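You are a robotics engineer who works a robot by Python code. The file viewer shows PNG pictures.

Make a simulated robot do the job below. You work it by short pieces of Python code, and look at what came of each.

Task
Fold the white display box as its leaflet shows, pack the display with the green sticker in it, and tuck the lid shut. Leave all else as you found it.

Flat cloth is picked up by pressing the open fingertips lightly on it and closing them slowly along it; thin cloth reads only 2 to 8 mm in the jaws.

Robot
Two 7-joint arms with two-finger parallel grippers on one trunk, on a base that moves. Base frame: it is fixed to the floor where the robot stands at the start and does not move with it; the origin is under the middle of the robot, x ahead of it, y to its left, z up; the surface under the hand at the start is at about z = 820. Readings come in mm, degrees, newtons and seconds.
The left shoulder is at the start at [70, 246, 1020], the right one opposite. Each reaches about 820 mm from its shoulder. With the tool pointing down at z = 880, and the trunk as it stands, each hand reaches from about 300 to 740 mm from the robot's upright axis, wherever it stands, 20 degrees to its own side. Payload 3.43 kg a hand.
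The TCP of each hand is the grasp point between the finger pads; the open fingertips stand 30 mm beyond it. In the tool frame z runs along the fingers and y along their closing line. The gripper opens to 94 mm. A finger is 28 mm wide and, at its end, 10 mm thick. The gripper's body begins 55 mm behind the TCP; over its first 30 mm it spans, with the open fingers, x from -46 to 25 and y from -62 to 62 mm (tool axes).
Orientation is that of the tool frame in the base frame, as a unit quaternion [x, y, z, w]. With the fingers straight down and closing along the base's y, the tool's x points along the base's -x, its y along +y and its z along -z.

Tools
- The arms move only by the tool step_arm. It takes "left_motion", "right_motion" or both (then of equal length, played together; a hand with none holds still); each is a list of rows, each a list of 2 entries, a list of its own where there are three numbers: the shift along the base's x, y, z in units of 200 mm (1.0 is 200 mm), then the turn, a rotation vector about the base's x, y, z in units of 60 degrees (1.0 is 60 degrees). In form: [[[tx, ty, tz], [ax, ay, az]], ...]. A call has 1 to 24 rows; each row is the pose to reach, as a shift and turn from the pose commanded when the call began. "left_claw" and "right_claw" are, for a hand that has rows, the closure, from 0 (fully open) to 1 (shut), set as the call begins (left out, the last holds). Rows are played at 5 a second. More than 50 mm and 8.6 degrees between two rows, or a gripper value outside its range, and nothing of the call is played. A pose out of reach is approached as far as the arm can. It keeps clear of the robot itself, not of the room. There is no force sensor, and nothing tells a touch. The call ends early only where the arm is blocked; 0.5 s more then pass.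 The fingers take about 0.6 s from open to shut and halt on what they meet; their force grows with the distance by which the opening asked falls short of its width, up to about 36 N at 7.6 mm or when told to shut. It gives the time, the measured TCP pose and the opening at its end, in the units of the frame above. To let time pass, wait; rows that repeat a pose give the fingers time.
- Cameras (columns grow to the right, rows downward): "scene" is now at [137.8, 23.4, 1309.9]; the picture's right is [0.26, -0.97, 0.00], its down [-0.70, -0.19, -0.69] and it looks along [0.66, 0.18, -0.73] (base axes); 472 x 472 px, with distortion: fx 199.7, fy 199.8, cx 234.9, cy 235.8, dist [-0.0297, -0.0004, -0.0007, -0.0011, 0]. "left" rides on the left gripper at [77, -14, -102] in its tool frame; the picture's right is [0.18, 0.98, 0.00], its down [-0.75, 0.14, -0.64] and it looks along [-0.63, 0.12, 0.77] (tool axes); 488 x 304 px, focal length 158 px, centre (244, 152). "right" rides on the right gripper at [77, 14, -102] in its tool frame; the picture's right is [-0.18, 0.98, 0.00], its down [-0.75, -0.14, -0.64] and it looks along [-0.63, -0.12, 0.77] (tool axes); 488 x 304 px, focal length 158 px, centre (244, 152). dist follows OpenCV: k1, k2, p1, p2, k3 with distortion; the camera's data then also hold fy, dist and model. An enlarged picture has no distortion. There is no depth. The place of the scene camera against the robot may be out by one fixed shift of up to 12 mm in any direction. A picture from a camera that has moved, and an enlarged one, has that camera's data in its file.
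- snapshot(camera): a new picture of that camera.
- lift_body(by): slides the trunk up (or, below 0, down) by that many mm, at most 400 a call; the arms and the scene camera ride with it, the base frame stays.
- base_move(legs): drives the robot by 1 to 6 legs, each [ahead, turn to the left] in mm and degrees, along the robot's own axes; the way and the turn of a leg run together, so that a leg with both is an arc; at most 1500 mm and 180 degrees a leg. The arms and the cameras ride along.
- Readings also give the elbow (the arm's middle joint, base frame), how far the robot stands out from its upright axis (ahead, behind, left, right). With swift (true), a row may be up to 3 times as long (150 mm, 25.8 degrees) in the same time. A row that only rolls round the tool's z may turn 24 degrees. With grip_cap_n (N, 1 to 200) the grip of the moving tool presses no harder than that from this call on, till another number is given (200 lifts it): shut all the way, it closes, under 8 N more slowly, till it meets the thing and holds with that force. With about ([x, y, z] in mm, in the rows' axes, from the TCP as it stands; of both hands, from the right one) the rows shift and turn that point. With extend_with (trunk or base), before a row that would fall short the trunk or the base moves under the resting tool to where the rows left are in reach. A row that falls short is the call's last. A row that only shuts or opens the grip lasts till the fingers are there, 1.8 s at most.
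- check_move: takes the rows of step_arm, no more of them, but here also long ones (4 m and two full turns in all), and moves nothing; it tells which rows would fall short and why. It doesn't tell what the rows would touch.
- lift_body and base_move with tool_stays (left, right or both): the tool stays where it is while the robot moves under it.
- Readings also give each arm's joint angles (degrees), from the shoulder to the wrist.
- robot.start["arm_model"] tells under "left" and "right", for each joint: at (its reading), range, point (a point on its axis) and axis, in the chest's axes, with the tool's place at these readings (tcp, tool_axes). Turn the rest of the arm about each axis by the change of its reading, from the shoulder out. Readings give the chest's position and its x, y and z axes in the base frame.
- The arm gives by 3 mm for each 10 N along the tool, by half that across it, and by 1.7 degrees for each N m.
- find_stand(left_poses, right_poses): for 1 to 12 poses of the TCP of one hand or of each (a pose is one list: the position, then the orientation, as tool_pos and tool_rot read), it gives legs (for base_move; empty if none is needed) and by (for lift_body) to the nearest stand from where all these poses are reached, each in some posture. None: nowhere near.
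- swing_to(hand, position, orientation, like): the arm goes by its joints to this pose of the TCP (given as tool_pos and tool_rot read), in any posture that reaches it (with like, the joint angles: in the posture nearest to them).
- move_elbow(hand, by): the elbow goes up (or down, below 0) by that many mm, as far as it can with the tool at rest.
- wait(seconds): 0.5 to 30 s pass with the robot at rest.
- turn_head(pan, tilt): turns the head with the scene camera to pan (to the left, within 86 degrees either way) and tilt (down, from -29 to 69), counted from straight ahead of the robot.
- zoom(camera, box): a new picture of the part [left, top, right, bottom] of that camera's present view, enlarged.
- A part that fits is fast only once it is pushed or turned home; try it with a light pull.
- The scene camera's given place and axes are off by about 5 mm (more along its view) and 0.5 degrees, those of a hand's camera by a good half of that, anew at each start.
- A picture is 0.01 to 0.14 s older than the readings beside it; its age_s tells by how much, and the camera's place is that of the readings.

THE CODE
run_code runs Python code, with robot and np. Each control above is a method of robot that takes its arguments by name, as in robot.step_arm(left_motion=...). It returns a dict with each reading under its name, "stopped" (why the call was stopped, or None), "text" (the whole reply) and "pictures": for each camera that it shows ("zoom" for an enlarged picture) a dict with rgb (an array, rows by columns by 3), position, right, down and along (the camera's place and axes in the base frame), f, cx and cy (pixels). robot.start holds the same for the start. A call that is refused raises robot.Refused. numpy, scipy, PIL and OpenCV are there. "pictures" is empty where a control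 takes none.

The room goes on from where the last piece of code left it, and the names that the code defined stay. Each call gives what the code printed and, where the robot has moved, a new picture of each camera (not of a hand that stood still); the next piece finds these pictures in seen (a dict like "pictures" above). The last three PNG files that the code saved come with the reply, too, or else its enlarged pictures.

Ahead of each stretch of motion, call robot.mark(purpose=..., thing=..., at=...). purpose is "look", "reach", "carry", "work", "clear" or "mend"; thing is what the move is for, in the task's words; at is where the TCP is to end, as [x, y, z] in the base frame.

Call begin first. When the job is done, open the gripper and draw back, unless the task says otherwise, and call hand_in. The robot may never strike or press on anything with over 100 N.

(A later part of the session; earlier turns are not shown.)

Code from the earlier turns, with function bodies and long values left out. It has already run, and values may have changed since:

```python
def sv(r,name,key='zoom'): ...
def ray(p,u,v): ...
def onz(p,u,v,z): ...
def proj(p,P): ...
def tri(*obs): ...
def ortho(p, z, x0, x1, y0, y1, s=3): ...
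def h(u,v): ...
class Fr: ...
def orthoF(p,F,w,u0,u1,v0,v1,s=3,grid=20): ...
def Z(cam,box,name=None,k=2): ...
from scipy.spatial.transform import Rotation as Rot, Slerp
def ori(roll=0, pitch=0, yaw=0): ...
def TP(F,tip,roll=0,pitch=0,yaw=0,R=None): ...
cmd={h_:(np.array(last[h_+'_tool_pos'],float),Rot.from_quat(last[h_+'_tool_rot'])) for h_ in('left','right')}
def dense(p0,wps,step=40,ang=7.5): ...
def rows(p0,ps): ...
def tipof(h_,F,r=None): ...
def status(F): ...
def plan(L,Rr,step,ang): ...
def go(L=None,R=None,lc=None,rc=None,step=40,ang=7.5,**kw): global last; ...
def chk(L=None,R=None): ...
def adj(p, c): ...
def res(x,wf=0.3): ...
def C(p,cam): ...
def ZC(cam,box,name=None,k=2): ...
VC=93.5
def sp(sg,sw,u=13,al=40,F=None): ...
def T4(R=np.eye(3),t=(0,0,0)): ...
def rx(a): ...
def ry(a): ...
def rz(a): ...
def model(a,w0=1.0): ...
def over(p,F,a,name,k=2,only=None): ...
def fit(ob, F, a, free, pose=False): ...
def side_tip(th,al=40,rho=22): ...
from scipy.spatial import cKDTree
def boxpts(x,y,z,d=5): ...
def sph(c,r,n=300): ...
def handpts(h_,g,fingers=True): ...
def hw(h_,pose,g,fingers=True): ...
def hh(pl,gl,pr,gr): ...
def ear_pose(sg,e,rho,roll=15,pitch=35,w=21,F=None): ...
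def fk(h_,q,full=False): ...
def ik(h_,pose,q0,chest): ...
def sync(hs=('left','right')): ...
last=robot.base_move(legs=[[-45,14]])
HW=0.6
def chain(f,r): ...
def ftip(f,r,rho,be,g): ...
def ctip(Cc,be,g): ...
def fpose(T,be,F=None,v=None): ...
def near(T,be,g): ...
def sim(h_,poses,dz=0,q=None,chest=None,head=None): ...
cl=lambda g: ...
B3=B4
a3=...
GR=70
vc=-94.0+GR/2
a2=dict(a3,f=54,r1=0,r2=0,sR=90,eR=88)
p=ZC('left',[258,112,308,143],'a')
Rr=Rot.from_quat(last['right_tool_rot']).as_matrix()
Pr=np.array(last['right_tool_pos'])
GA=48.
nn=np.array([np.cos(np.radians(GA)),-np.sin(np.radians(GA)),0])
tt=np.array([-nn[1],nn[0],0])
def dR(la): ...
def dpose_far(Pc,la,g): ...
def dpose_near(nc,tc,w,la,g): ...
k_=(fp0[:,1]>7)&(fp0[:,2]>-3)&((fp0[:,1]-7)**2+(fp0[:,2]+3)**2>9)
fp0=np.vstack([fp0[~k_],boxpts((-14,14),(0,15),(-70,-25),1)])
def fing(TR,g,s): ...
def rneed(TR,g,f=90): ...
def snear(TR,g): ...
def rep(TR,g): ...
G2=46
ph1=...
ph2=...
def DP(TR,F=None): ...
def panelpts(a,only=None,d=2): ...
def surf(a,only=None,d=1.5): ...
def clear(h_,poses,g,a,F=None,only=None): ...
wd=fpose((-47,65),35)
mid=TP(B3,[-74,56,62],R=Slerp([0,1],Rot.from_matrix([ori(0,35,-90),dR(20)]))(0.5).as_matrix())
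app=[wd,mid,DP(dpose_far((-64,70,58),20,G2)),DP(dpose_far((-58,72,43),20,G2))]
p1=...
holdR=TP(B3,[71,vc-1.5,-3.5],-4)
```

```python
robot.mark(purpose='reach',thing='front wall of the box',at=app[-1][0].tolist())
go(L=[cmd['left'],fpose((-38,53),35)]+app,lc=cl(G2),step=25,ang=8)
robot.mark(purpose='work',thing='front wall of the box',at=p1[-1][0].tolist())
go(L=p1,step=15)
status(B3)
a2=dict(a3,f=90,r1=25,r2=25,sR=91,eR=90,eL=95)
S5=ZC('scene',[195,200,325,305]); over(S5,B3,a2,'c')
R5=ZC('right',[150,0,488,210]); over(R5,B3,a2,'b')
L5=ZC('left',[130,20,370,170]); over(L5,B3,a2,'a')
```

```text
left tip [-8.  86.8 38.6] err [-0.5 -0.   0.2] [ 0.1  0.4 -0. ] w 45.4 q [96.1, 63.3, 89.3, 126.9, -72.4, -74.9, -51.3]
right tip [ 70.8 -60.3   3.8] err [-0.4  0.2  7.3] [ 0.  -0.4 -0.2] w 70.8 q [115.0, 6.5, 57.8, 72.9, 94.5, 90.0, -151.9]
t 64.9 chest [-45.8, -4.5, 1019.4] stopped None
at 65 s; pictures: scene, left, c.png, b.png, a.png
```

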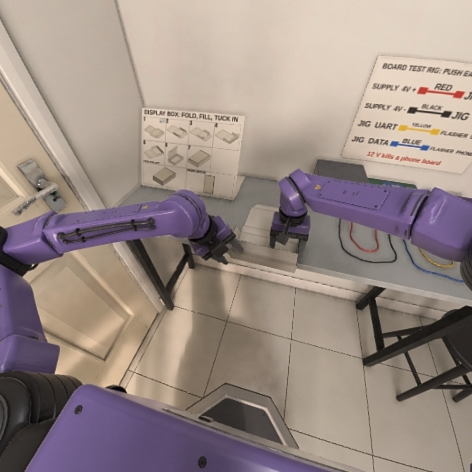

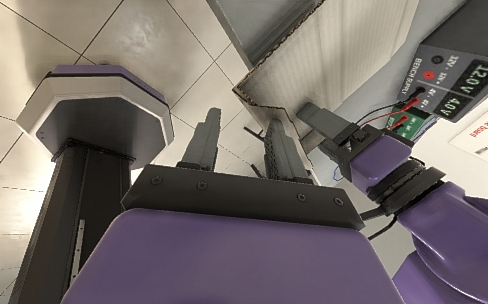

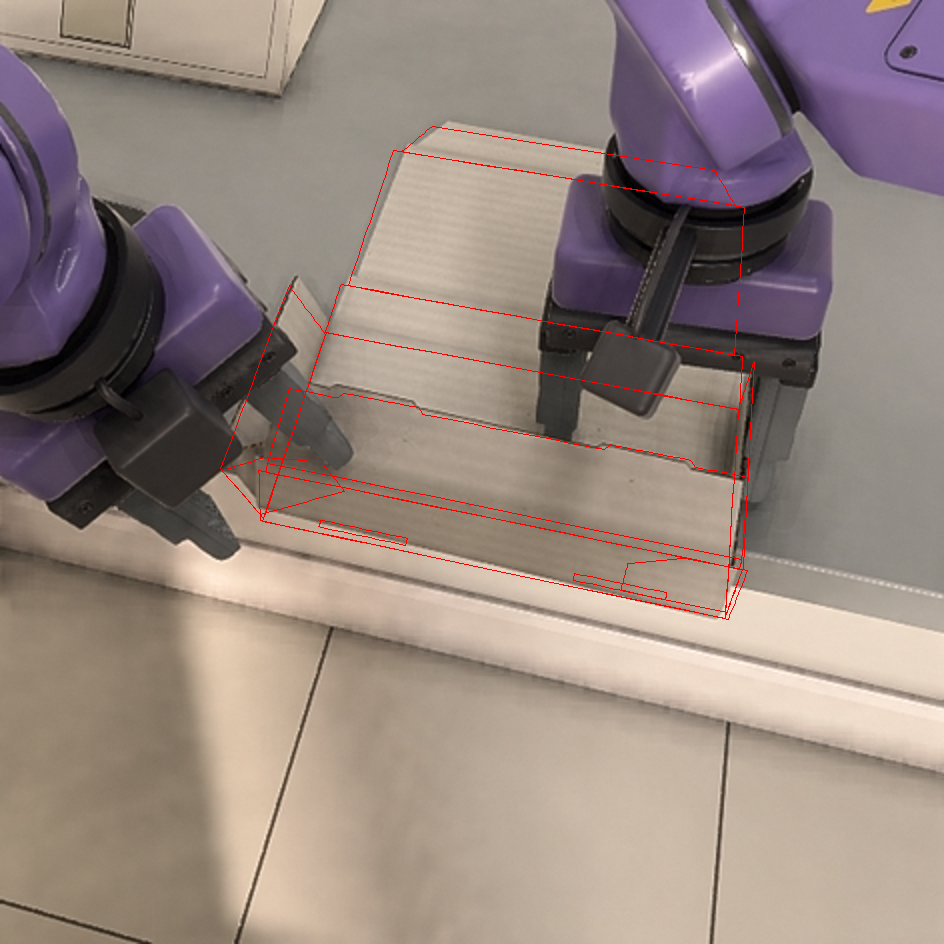

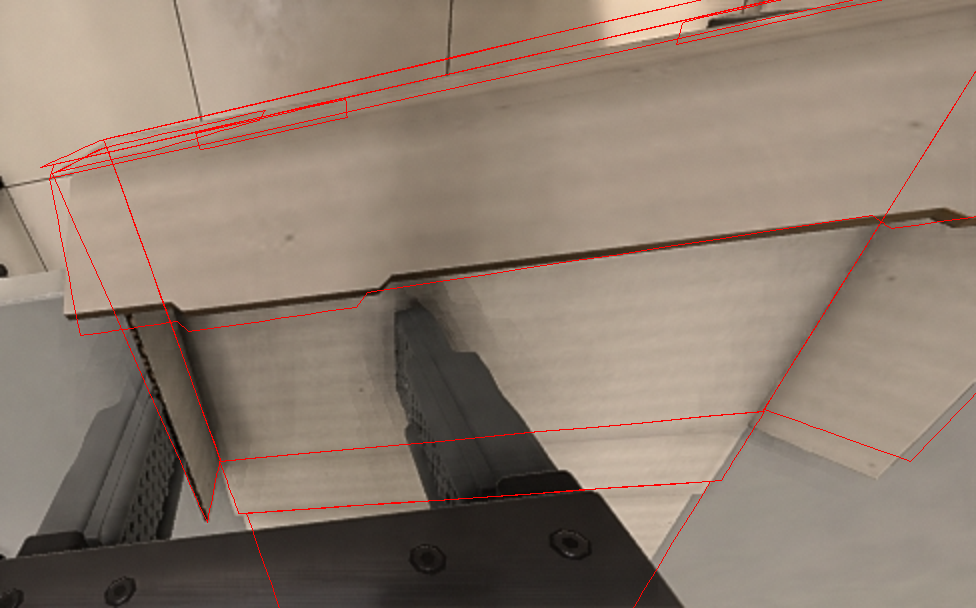

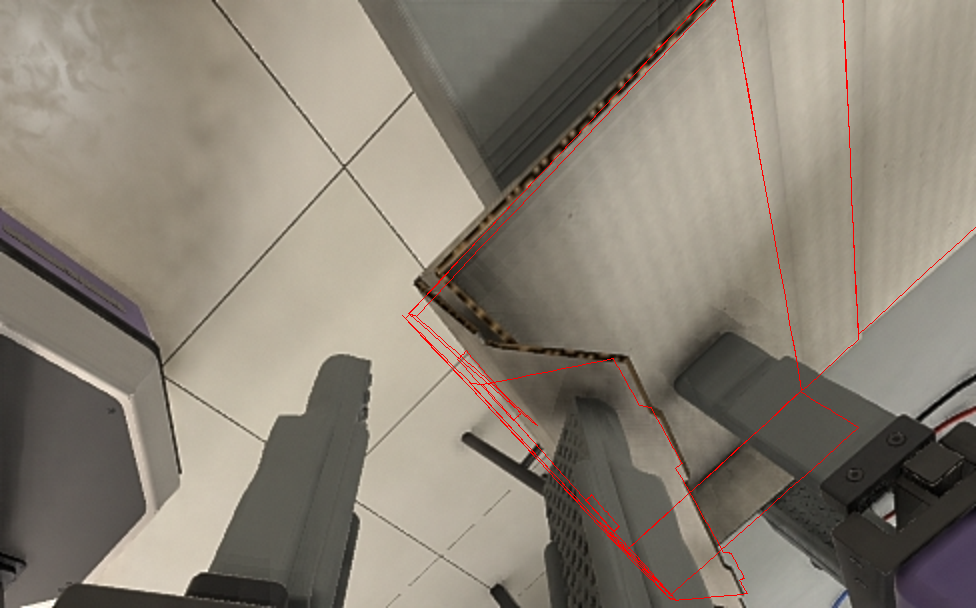

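```python
a4,B4=fit([(S5,'sideL',2,(296,276)),(S5,'tuck',2,(449,122)),(S5,'back',2,(349,276)),(S5,'inner',1,(742,477)),(S5,'front',0,(726,617)),
 (R5,'inner',1,(66,317)),(R5,'sideR',2,(206,520)),(R5,'sideL',2,(878,478)),(R5,'sideL',3,(750,425)),(R5,'inner',5,(392,278)),
 (L5,'front',3,(417,284)),(L5,'sideL',1,(440,271)),(L5,'inner',10,(627,357)),(L5,'front',2,(478,337))],B3,a2,['sR','sL','f','r2'],pose=True)
over(L5,B4,a4,'a');over(S5,B4,a4,'c')
Z('left',[215,70,305,126],'b')
status(B4)
```

```text
{'sR': 92.9, 'sL': 56.8, 'f': 90.2, 'r2': 9.2, 'du': 3.7, 'dv': 3.3, 'dth': -2.5} res mm [0.3, -0.9, 0.8, -0.4, 0.9, -0.4, 0.8, 0.9, -2.8, 0.5, -0.2, 0.2, 0.1, 0.7, 2.8, 2.0, -1.0, 1.2, -1.0, 0.5, -0.2, 0.5, -1.1, 1.4, 1.1, 0.4, 0.6, 1.4]
left tip [-15.3  82.9  38.6] err [-0.5 -0.1  0.2] [ 0.   0.4 -0. ] w 45.4 q [96.1, 63.3, 89.3, 126.9, -72.4, -74.9, -51.3]
right tip [ 69.8 -60.6   3.8] err [-0.4  0.2  7.3] [ 0.  -0.4 -0.2] w 70.8 q [115.0, 6.5, 57.8, 72.9, 94.5, 90.0, -151.9]
t 64.9 chest [-45.8, -4.5, 1019.4] stopped None
at 65 s; pictures: a.png, c.png, b.png
```

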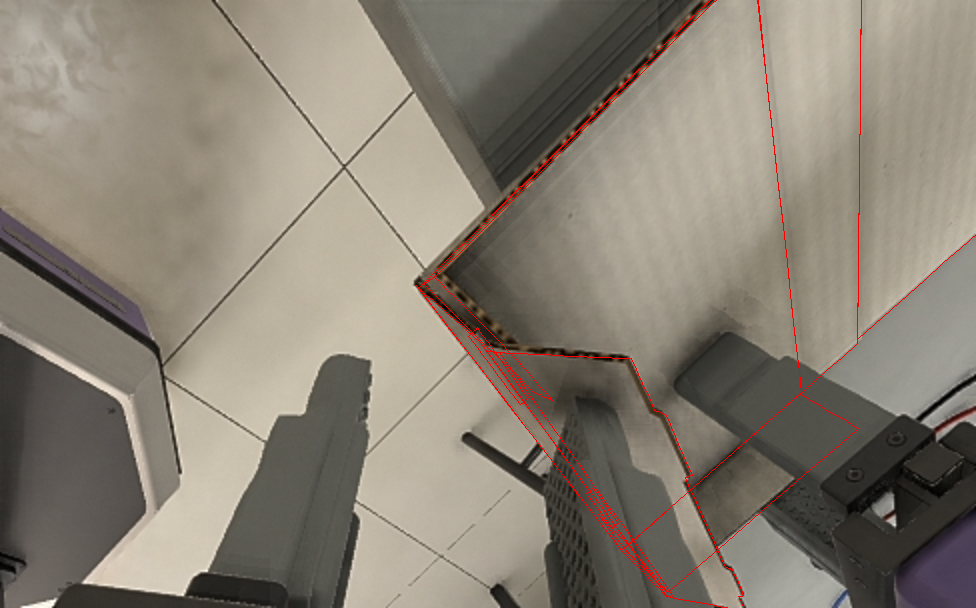

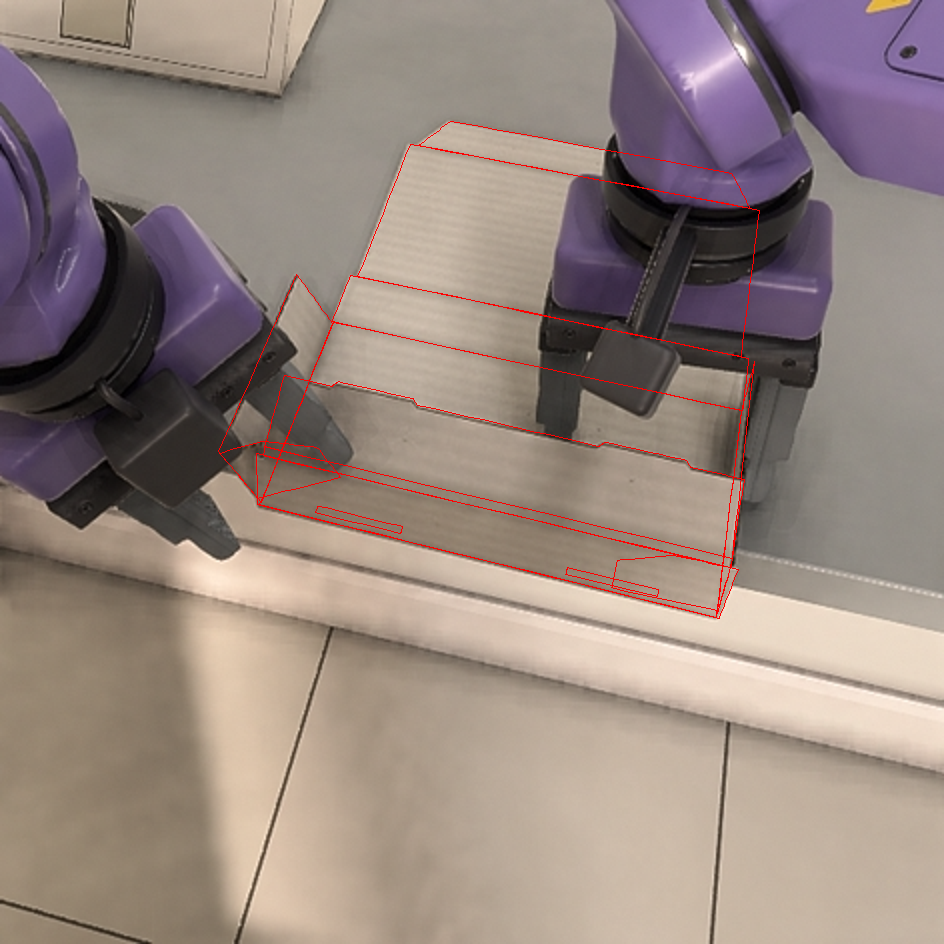

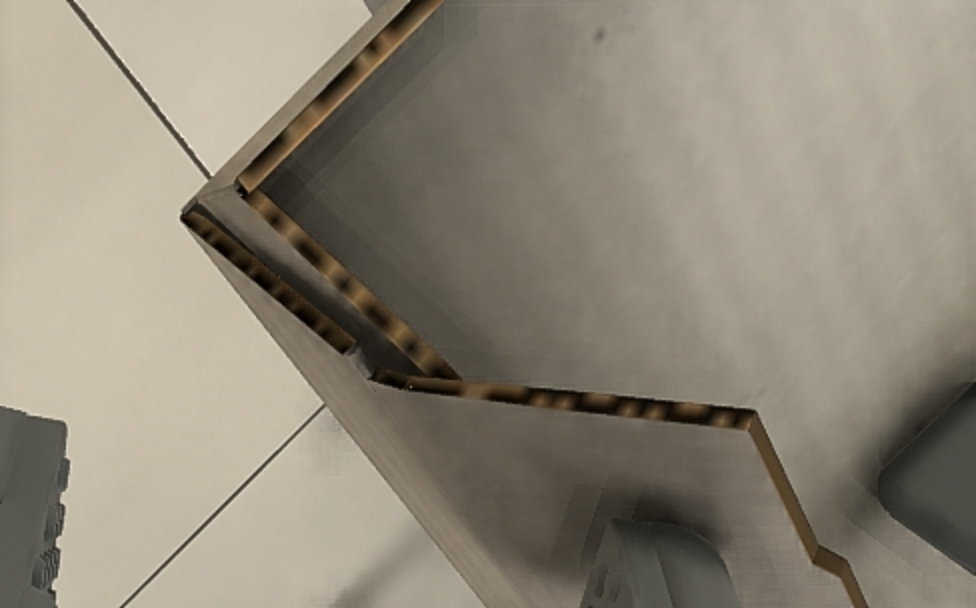

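```python
holdR=TP(B3,[71,vc-2,-5.5],-5)
p1=[DP(dpose_far(Pc,la,G2),B4) for Pc,la in (((-1,69,49.5),30),((5,70,48.5),30),((11,71,46),30),((16,72,43.5),28))]
robot.mark(purpose='work',thing='inner front wall of the box',at=p1[-1][0].tolist())
go(L=p1,R=[holdR])
status(B4)
a2=dict(a4,r1=45,r2=28)
S5=ZC('scene',[195,200,325,305]); over(S5,B4,a2,'c')
R5=ZC('right',[150,0,488,210]); over(R5,B4,a2,'b')
L5=ZC('left',[130,20,370,170]); over(L5,B4,a2,'a')
```

```text
left tip [ 0.3 87.3 34.1] err [-2.2  0.4  1.3] [-0.4 -0.3 -0.4] w 45.8 q [95.7, 61.2, 88.8, 121.8, -69.8, -75.2, -57.6]
right tip [ 70.6 -59.5   3.4] err [0.3 1.5 8.9] [ 0.8 -0.7 -0.4] w 70.7 q [115.0, 6.2, 57.7, 72.6, 94.4, 90.2, -151.9]
t 66.2 chest [-46.2, -4.8, 1019.5] stopped None
at 66 s; pictures: scene, left, c.png, b.png, a.png
```

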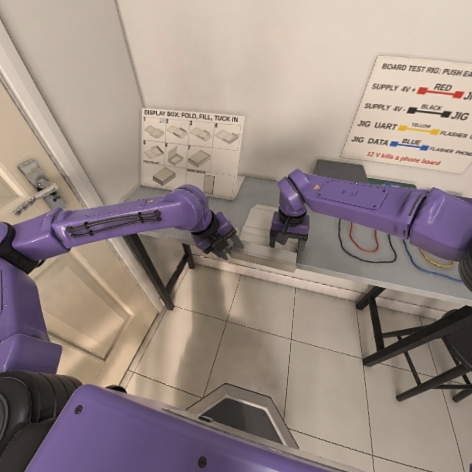

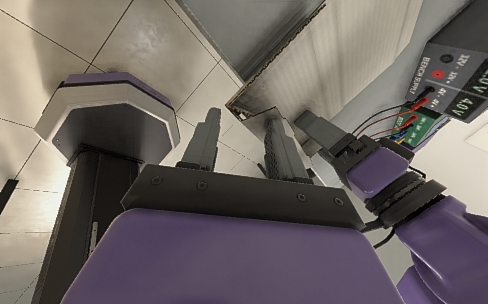

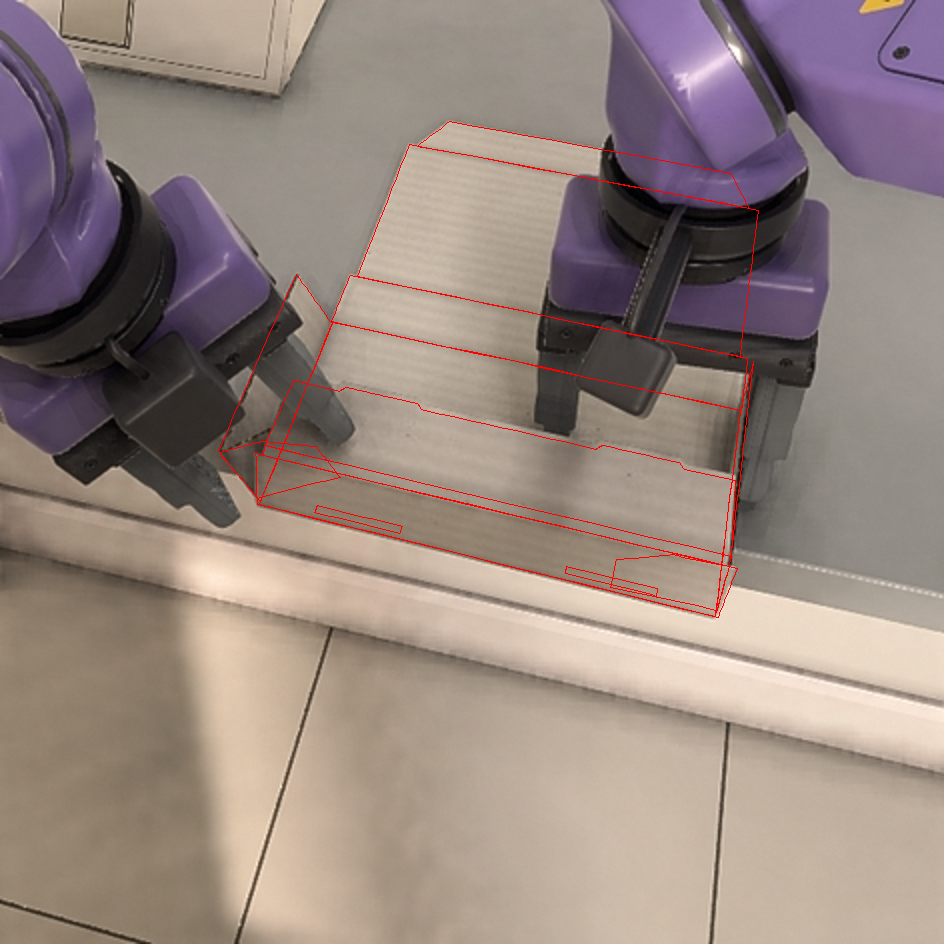

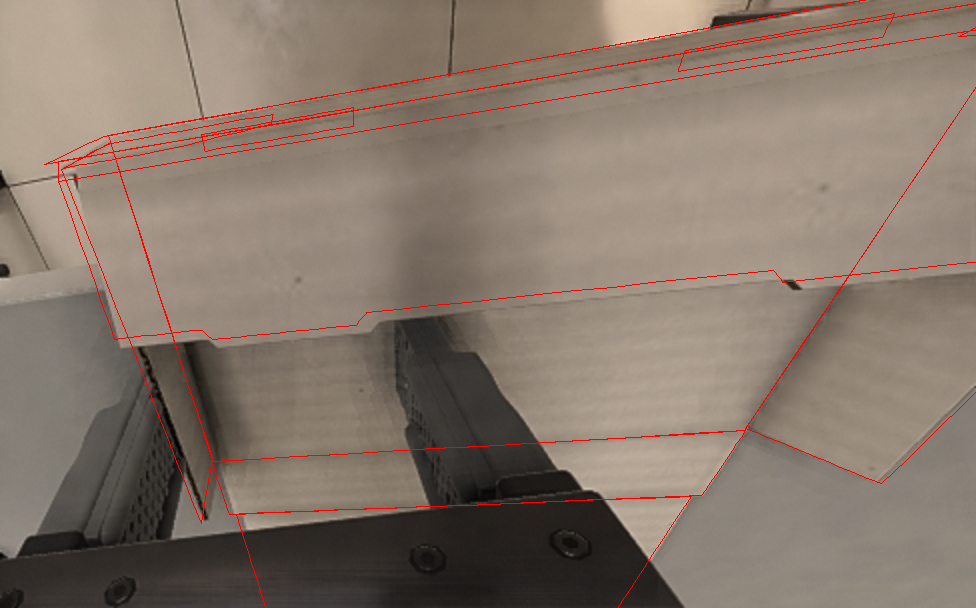

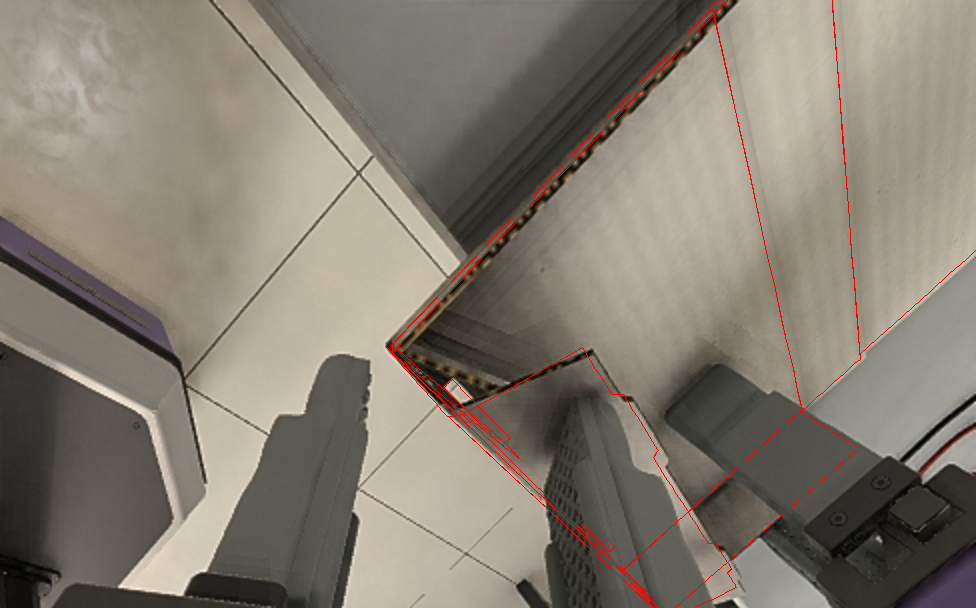

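```python
ph=[dpose_near(nc,tc,w,la,G2) for nc,tc,w,la in ((-84,71,22,27),(-79,71,22.5,24),(-74.5,70.5,24,20),(-71,70,25,17))]
for TR in ph: rep(TR,G2)
go(L=[DP(TR,B4) for TR in ph])
status(B4)
a2=dict(a4,r1=50,r2=38,sL=83,eL=90)
S5=ZC('scene',[195,200,325,305]); over(S5,B4,a2,'c')
R5=ZC('right',[150,0,488,210]); over(R5,B4,a2,'b')
L5=ZC('left',[170,50,330,150],'a')
```

```text
g 46 far [24.  79.5 42.9] near [ -3.4 109.9  22. ] r (np.float64(79.0), np.float64(30.0)) side,f (np.float64(47.0), None) far vmax None
g 46 far [28.  75.  41.2] near [-1.000e-01  1.062e+02  2.250e+01] r (np.float64(82.0), np.float64(30.0)) side,f (np.float64(59.0), None) far vmax None
g 46 far [31.5 70.4 39.7] near [  2.5 102.5  24. ] r (np.float64(85.0), np.float64(30.0)) side,f (np.float64(72.0), np.float64(76.0)) far vmax None
g 46 far [33.9 66.9 38.4] near [ 4.5 99.6 25. ] r (np.float64(87.0), np.float64(32.0)) side,f (np.float64(84.0), np.float64(88.0)) far vmax None
left tip [18.3 83.5 31.2] err [-1.   0.4 -0.5] [-0.1 -0.1 -0. ] w 45.9 q [100.4, 50.2, 85.4, 110.7, -59.7, -88.1, -53.7]
right tip [ 70.6 -59.5   3.4] err [0.3 1.5 8.9] [ 0.8 -0.7 -0.4] w 70.7 q [115.0, 6.2, 57.7, 72.6, 94.4, 90.2, -151.9]
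t 67.4 chest [-46.3, -4.7, 1019.4] stopped None
at 67 s; pictures: scene, left, c.png, b.png, a.png
```

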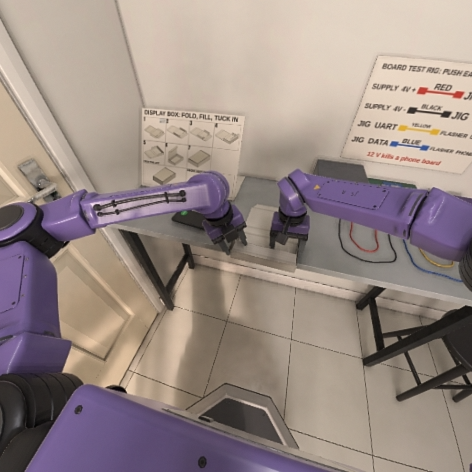

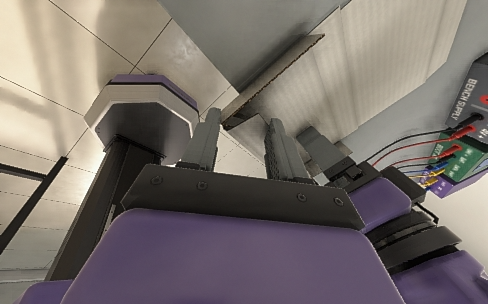

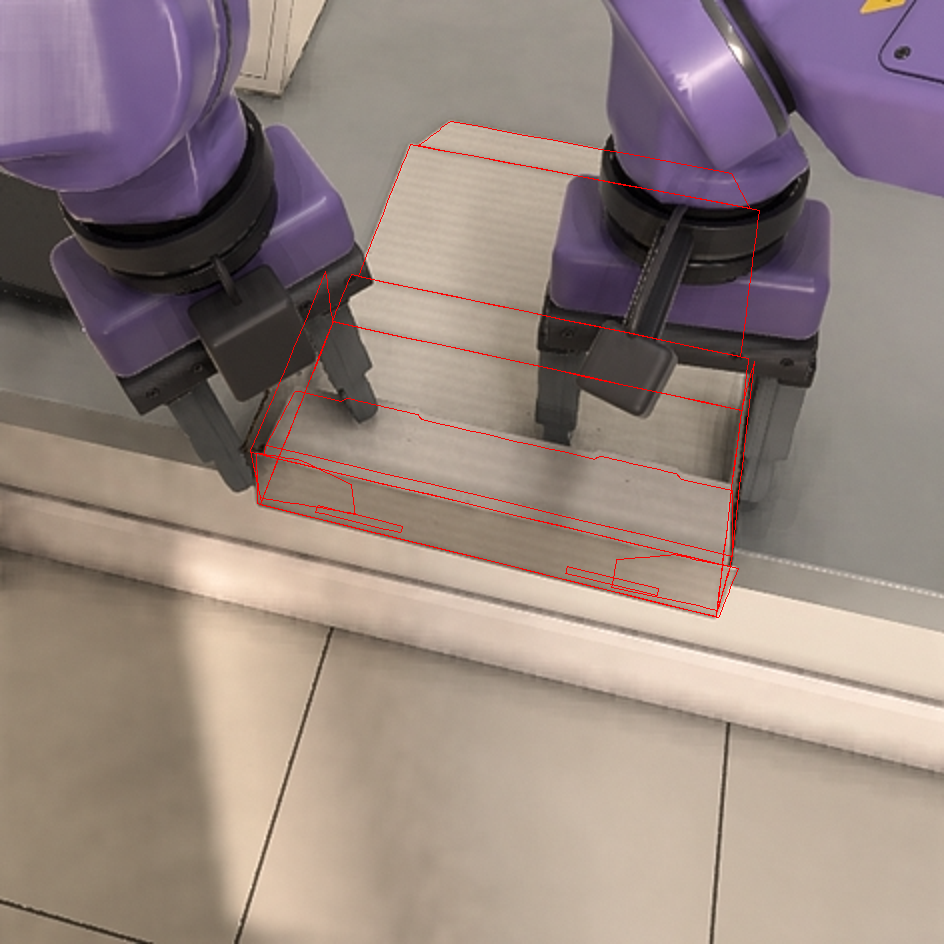

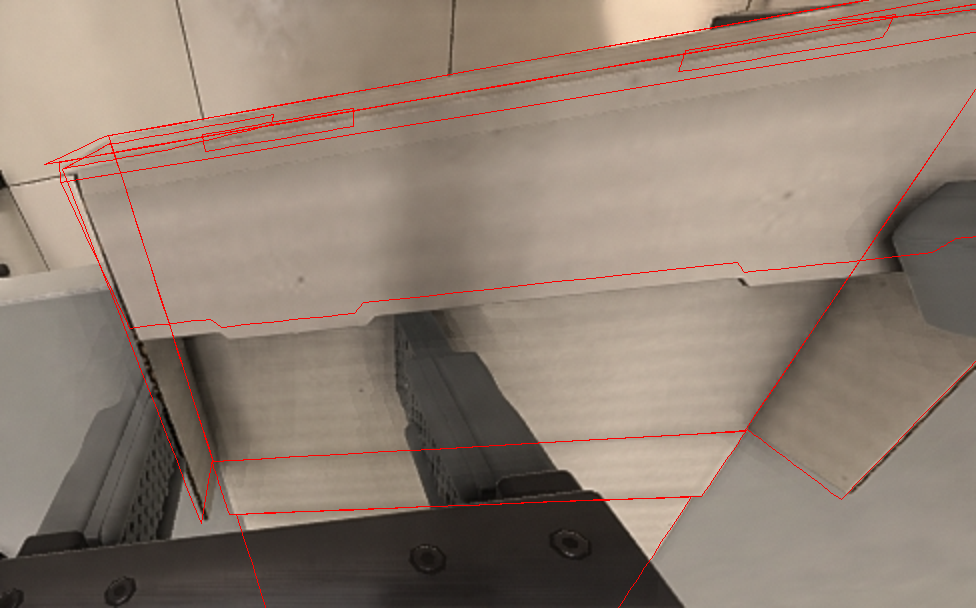

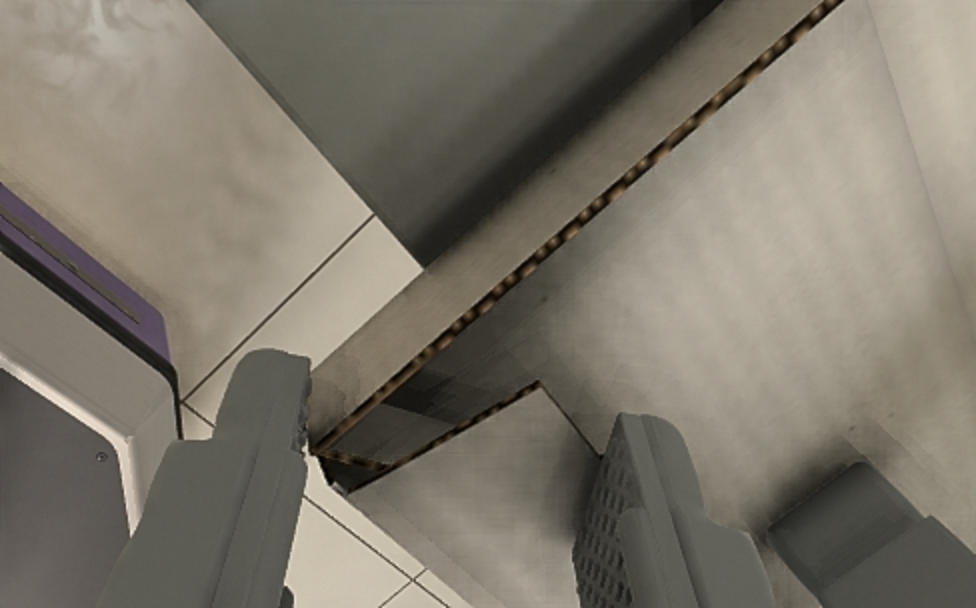

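```python
L6=ZC('left',[212,108,262,139],'b')
a5,_=fit([(L5,'sideL',1,(315,453)),(L5,'inner',10,(540,383)),(L5,'inner',11,(352,492)),(L5,'front',2,(332,487)),(R5,'sideL',2,(850,493)),(R5,'inner',1,(140,342)),(R5,'inner',6,(738,278))],B4,a2,['sL','f','r1','r2'])
a5['eL']=118
over(L5,B4,a5,'a')
print(model(a5,HW)['earL'].round(1),model(a5,HW)['inner'][[0,1]].round(1))
```

```text
{'sL': 77.0, 'f': 93.8, 'r1': 97.6, 'r2': -21.0} res mm [-0.9, 3.0, -0.1, 1.7, 2.9, -0.4, 1.4, 1.6, 1.4, 2.1, -2.0, -0.7, -1.2, -0.4]
[[  1.5  94.1   3. ]
 [ 20.7  58.8  11.2]
 [ 20.7  62.9  29.2]
 [ 11.4  82.5  35.3]
 [  1.5 100.5  31.1]] [[  6.1 -91.5  32.7]
 [ 36.2 -88.5  37.8]]
at 67 s; pictures: b.png, a.png
```

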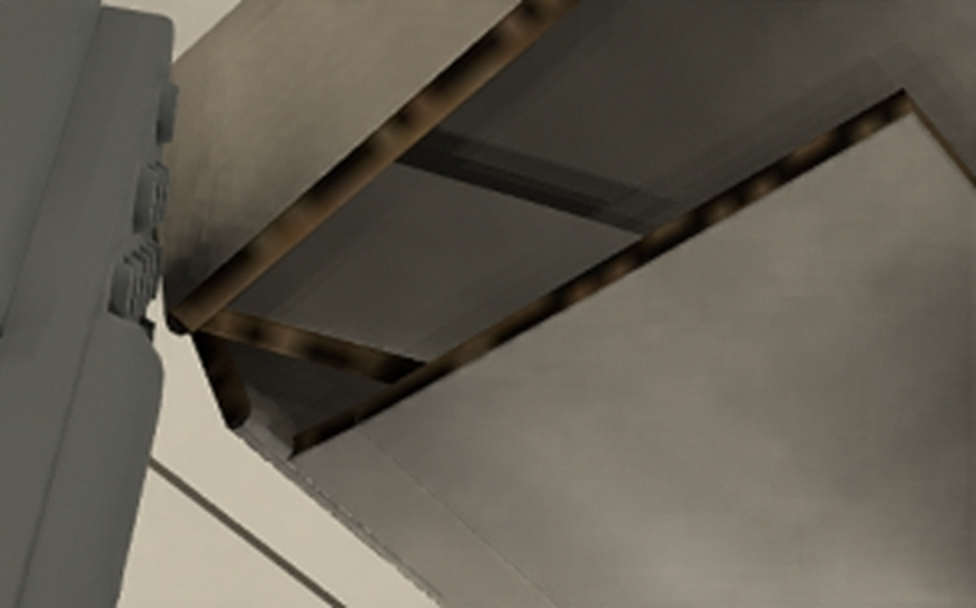

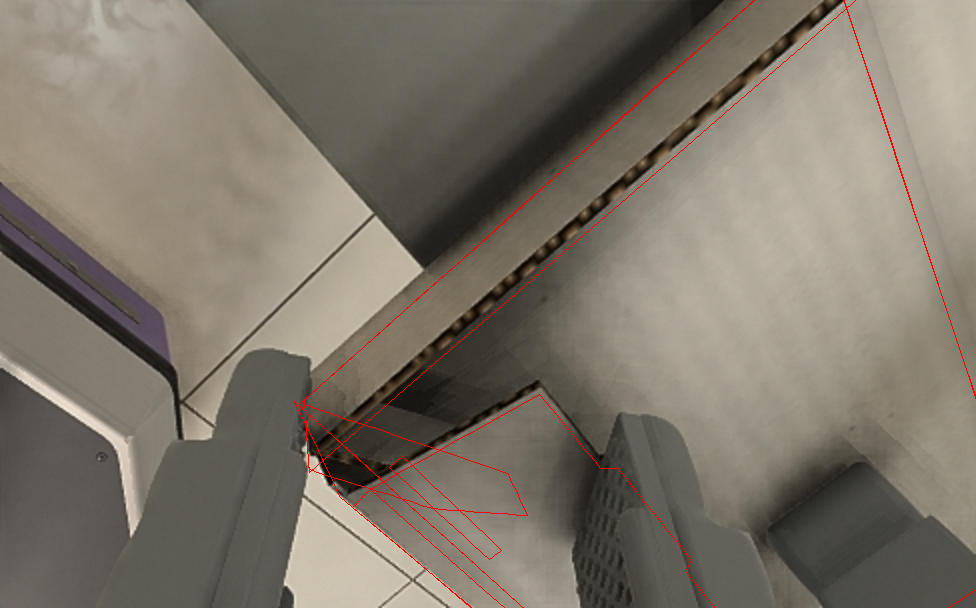

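```python
ph=[dpose_near(nc,tc,w,la,G2) for nc,tc,w,la in ((-69.5,69,25.5,19),(-67.5,68.5,26,20.5))]
for TR in ph: rep(TR,G2)
go(L=[DP(TR,B4) for TR in ph])
status(B4)
a2=dict(a5,r1=75,r2=0,f=91,sL=87,eL=90)
S5=ZC('scene',[205,225,265,275],'c')
L6=ZC('left',[212,108,262,139],'b')
L5=ZC('left',[170,20,380,150]); over(L5,B4,a2,'a')
```

```text
g 46 far [33.9 65.5 40.5] near [ 4.8 97.8 25.5] r (np.float64(84.0), np.float64(32.0)) side,f (np.float64(88.0), np.float64(94.0)) far vmax None
g 46 far [34.6 64.  42.1] near [ 5.7 96.  26. ] r (np.float64(81.0), np.float64(33.0)) side,f (np.float64(90.0), np.float64(100.0)) far vmax None
left tip [18.7 84.2 34.4] err [-1.3  4.   0.4] [0.4 0.2 0.1] w 46.8 q [97.8, 51.9, 87.8, 112.5, -62.9, -85.7, -54.1]
right tip [ 70.6 -59.6   3.4] err [0.3 1.4 8.9] [ 0.8 -0.7 -0.4] w 70.7 q [114.7, 6.3, 57.6, 72.6, 94.3, 90.0, -151.8]
t 68.2 chest [-46.1, -5.9, 1021.0] stopped None
at 68 s; pictures: scene, left, c.png, b.png, a.png
```

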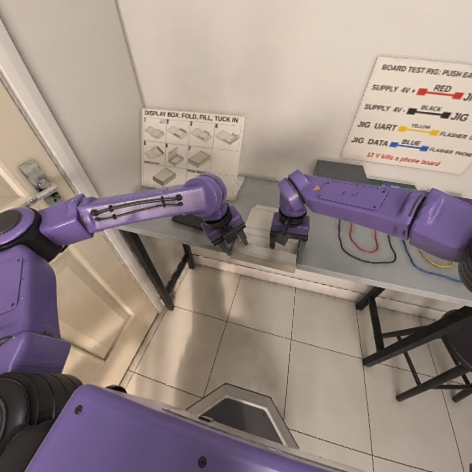

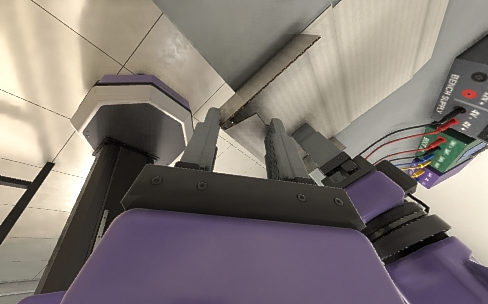

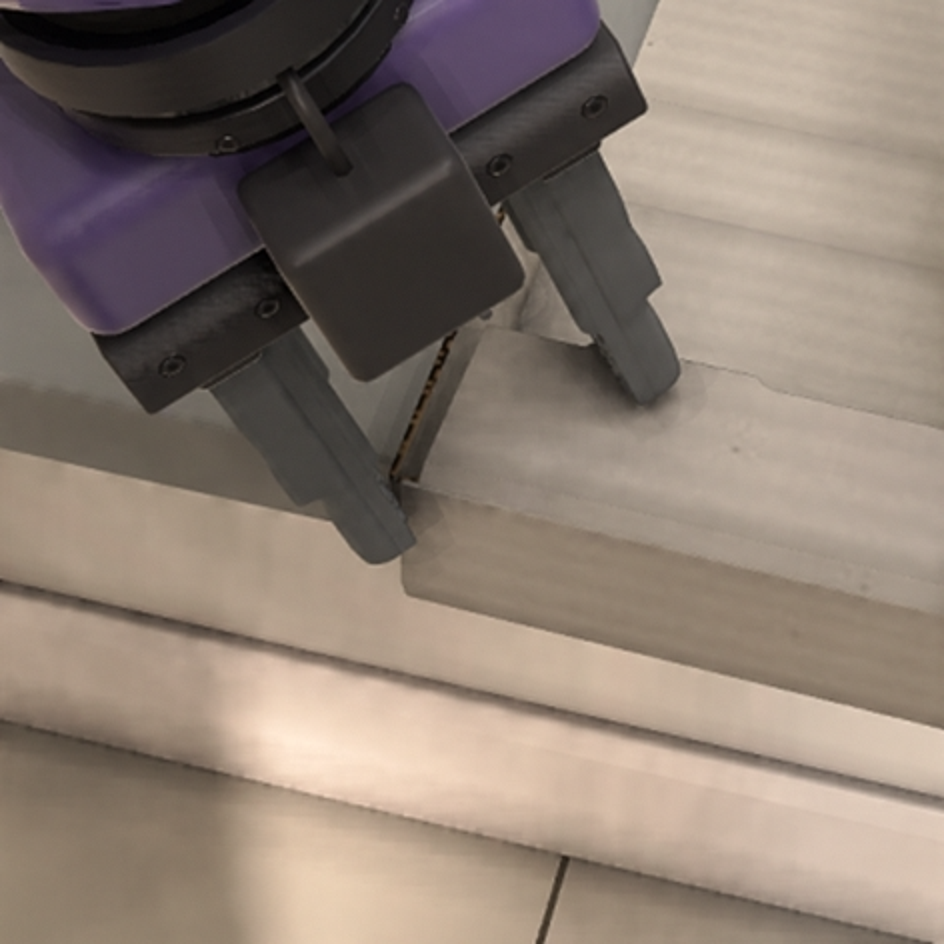

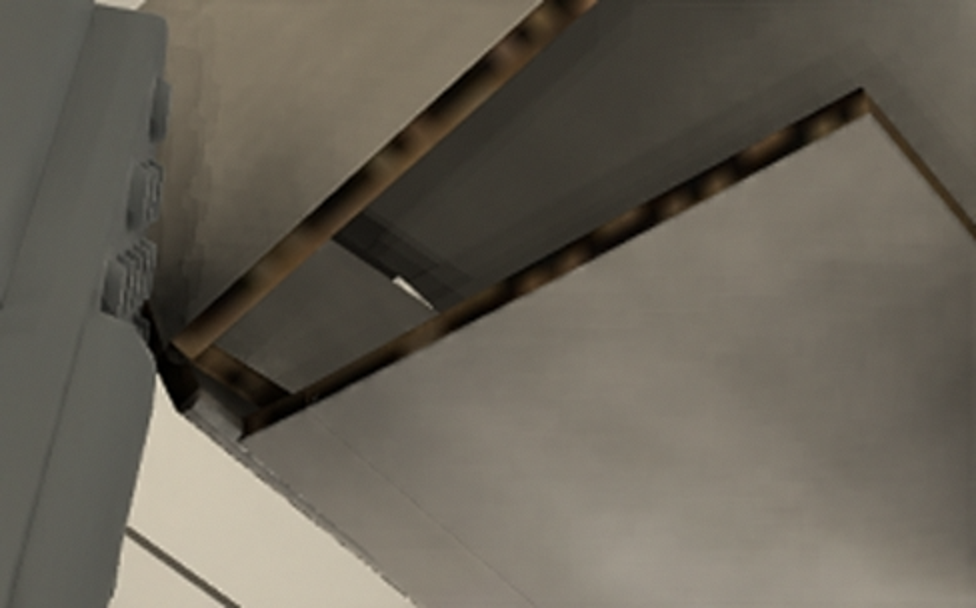

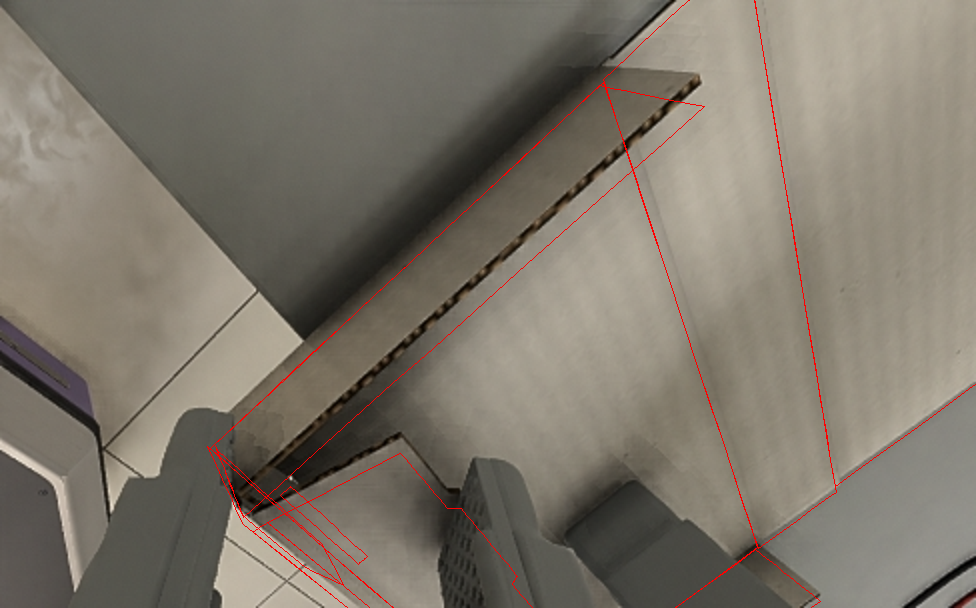

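```python
def setG(g):
    global GA,nn,tt
    GA=g;nn=np.array([np.cos(np.radians(GA)),-np.sin(np.radians(GA)),0]);tt=np.array([-nn[1],nn[0],0])
def corner(): return nn@[-0.75,94.5,0],tt@[-0.75,94.5,0]
ps=[]
for ga,dn,dt,w,la in ((53,1.0,5,26,20),(58,1.2,7,26.5,19),(62,1.3,8,27,18)):
    setG(ga);c=corner();TR=dpose_near(c[0]+dn,c[1]+dt,w,la,G2);rep(TR,G2);ps.append(DP(TR,B4))
print([hh(p,G2,cmd['right'],GR) for p in ps])
go(L=ps)
status(B4)
a2=dict(a5,r1=78,r2=0,f=91,sL=87,eL=90)
S5=ZC('scene',[205,225,265,275],'c')
L6=ZC('left',[205,105,265,142],'b')
L5=ZC('left',[170,20,380,150]); over(L5,B4,a2,'a')
```

```text
g 46 far [29.9 62.2 41.7] near [ 3.8 96.7 26. ] r (np.float64(82.0), np.float64(32.0)) side,f (np.float64(88.0), np.float64(93.0)) far vmax None
g 46 far [28.9 60.3 41.5] near [ 5.8 97.2 26.5] r (np.float64(82.0), np.float64(32.0)) side,f (np.float64(89.0), np.float64(95.0)) far vmax None
g 46 far [27.5 58.5 41.2] near [ 6.9 97.1 27. ] r (np.float64(83.0), np.float64(32.0)) side,f (np.float64(90.0), np.float64(95.0)) far vmax None
[np.float64(56.0), np.float64(55.0), np.float64(54.0)]
left tip [17.1 80.3 34.5] err [-0.   2.4  0.5] [0.2 0.4 0.4] w 46.0 q [97.1, 49.9, 88.6, 108.3, -56.1, -89.1, -69.3]
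right tip [ 70.6 -59.6   3.4] err [0.3 1.4 8.9] [ 0.8 -0.7 -0.4] w 70.7 q [114.8, 6.3, 57.6, 72.7, 94.3, 90.0, -151.8]
t 69.3 chest [-45.8, -6.0, 1021.1] stopped None
at 69 s; pictures: scene, left, c.png, b.png, a.png
```

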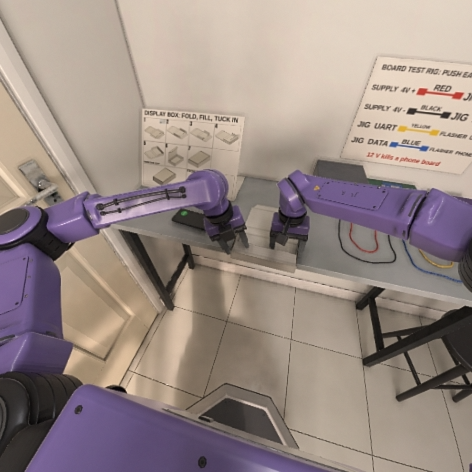

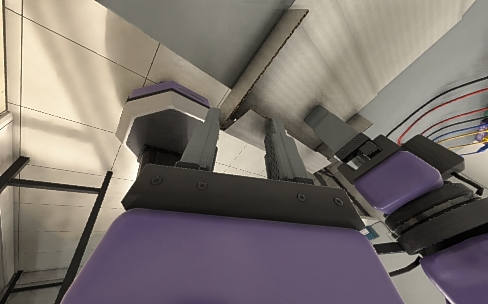

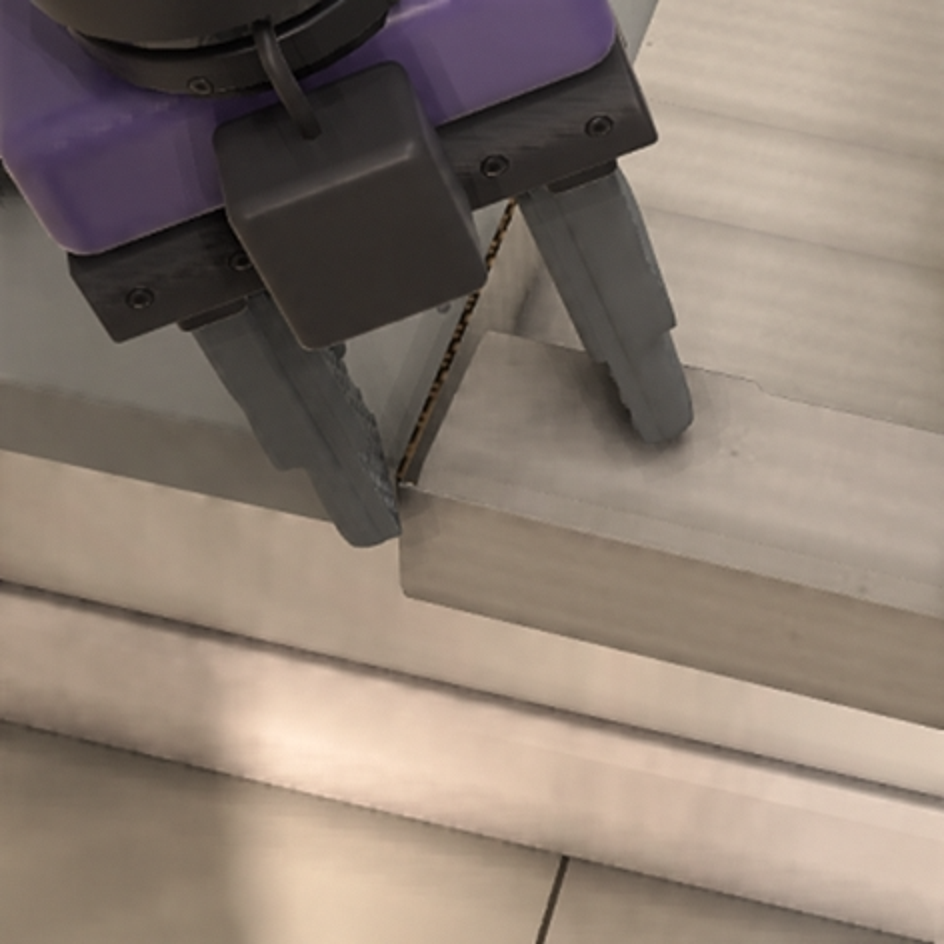

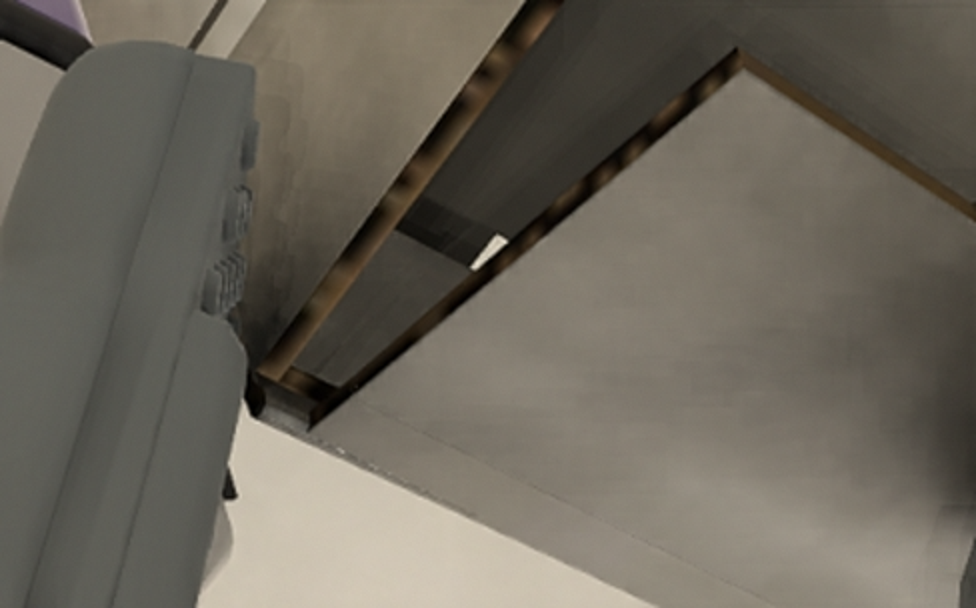

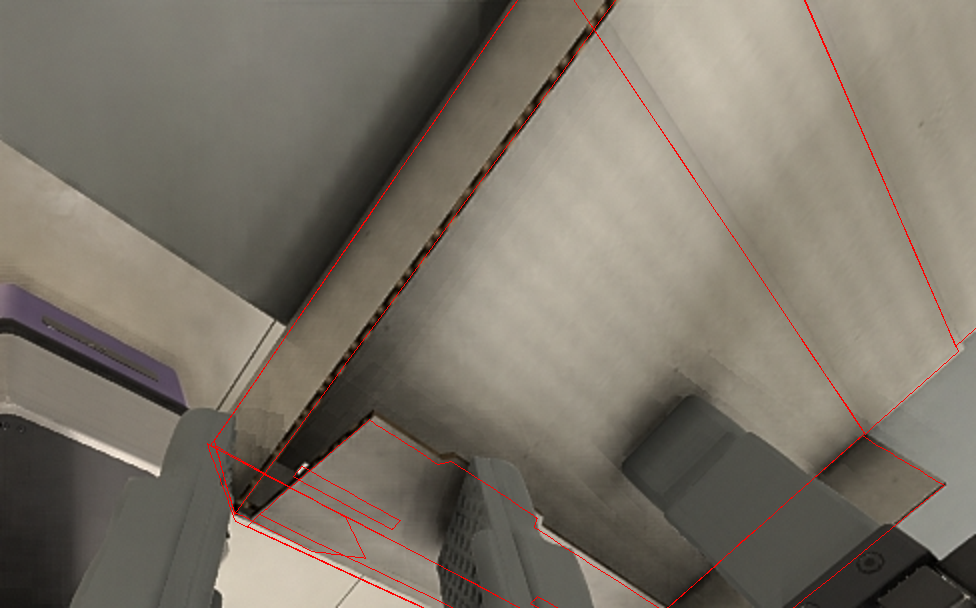

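```python
c=corner()
ps=[]
for dn,dt,w,la in ((0.3,8,27,14),(0.2,8,26.5,10),(0.2,8,26,6),(0.2,8,24.5,2),(0.2,8,21,0),(0.2,8,17,0)):
    TR=dpose_near(c[0]+dn,c[1]+dt,w,la,G2);rep(TR,G2);ps.append(DP(TR,B4))
for g,w in ((40,14),(34,11.5),(28,10),(22,9)): rep(dpose_near(c[0]+0.2,c[1]+8,w,0,g),g)
print([hh(p,G2,cmd['right'],GR) for p in ps])
robot.mark(purpose='work',thing='inner front wall of the box',at=ps[-1][0].tolist())
go(L=ps)
status(B4)
a2=dict(a5,r1=88,r2=52,f=90,sL=88,eL=90)
S5=ZC('scene',[205,215,305,295],'c')
R5=ZC('right',[150,0,488,210]); over(R5,B4,a2,'b')
L5=ZC('left',[170,50,330,150]); over(L5,B4,a2,'a')
```

```text
g 46 far [27.4 58.6 38.1] near [ 6.5 98.  27. ] r (np.float64(88.0), np.float64(32.0)) side,f (np.float64(87.0), np.float64(90.0)) far vmax None
g 46 far [27.7 58.1 34.5] near [ 6.4 98.1 26.5] r (np.float64(100.0), np.float64(13.0)) side,f (np.float64(87.0), np.float64(90.0)) far vmax None
g 46 far [27.9 57.7 30.8] near [ 6.4 98.1 26. ] r (np.float64(113.0), np.float64(14.0)) side,f (np.float64(87.0), np.float64(90.0)) far vmax 64.0
g 46 far [28.  57.5 26.1] near [ 6.4 98.1 24.5] r (np.float64(128.0), np.float64(16.0)) side,f (np.float64(87.0), np.float64(90.0)) far vmax 63.8
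g 46 far [28.  57.5 21. ] near [ 6.4 98.1 21. ] r (np.float64(139.0), np.float64(19.0)) side,f (np.float64(88.0), np.float64(90.0)) far vmax 63.6
g 46 far [28.  57.5 17. ] near [ 6.4 98.1 17. ] r (np.float64(146.0), np.float64(22.0)) side,f (np.float64(88.0), np.float64(90.0)) far vmax 63.6
g 40 far [25.2 62.8 14. ] near [ 6.4 98.1 14. ] r (np.float64(156.0), np.float64(23.0)) side,f (np.float64(88.0), np.float64(90.0)) far vmax 68.9
g 34 far [22.4 68.1 11.5] near [ 6.4 98.1 11.5] r (np.float64(164.0), np.float64(24.0)) side,f (np.float64(88.0), np.float64(90.0)) far vmax 74.2
g 28 far [19.6 73.4 10. ] near [ 6.4 98.1 10. ] r (np.float64(172.0), np.float64(24.0)) side,f (np.float64(88.0), np.float64(90.0)) far vmax 79.5
g 22 far [16.7 78.7  9. ] near [ 6.4 98.1  9. ] r (np.float64(178.0), np.float64(25.0)) side,f (np.float64(88.0), np.float64(90.0)) far vmax 84.8
[np.float64(49.0), np.float64(42.0), np.float64(35.0), np.float64(29.0), np.float64(24.0), np.float64(23.0)]
left tip [16.5 78.9 28.4] err [-0.8  1.5 11.4] [-0.7 -0.2  0.2] w 45.2 q [103.3, 36.7, 81.6, 97.5, -45.5, -106.1, -60.7]
right tip [ 70.4 -59.8   3.4] err [0.  1.1 8.9] [ 0.8 -0.8 -0.3] w 70.7 q [114.8, 6.2, 57.6, 72.4, 94.3, 90.0, -151.9]
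t 70.8 chest [-48.9, -5.7, 1019.0] stopped None
at 71 s; pictures: scene, left, c.png, b.png, a.png
```

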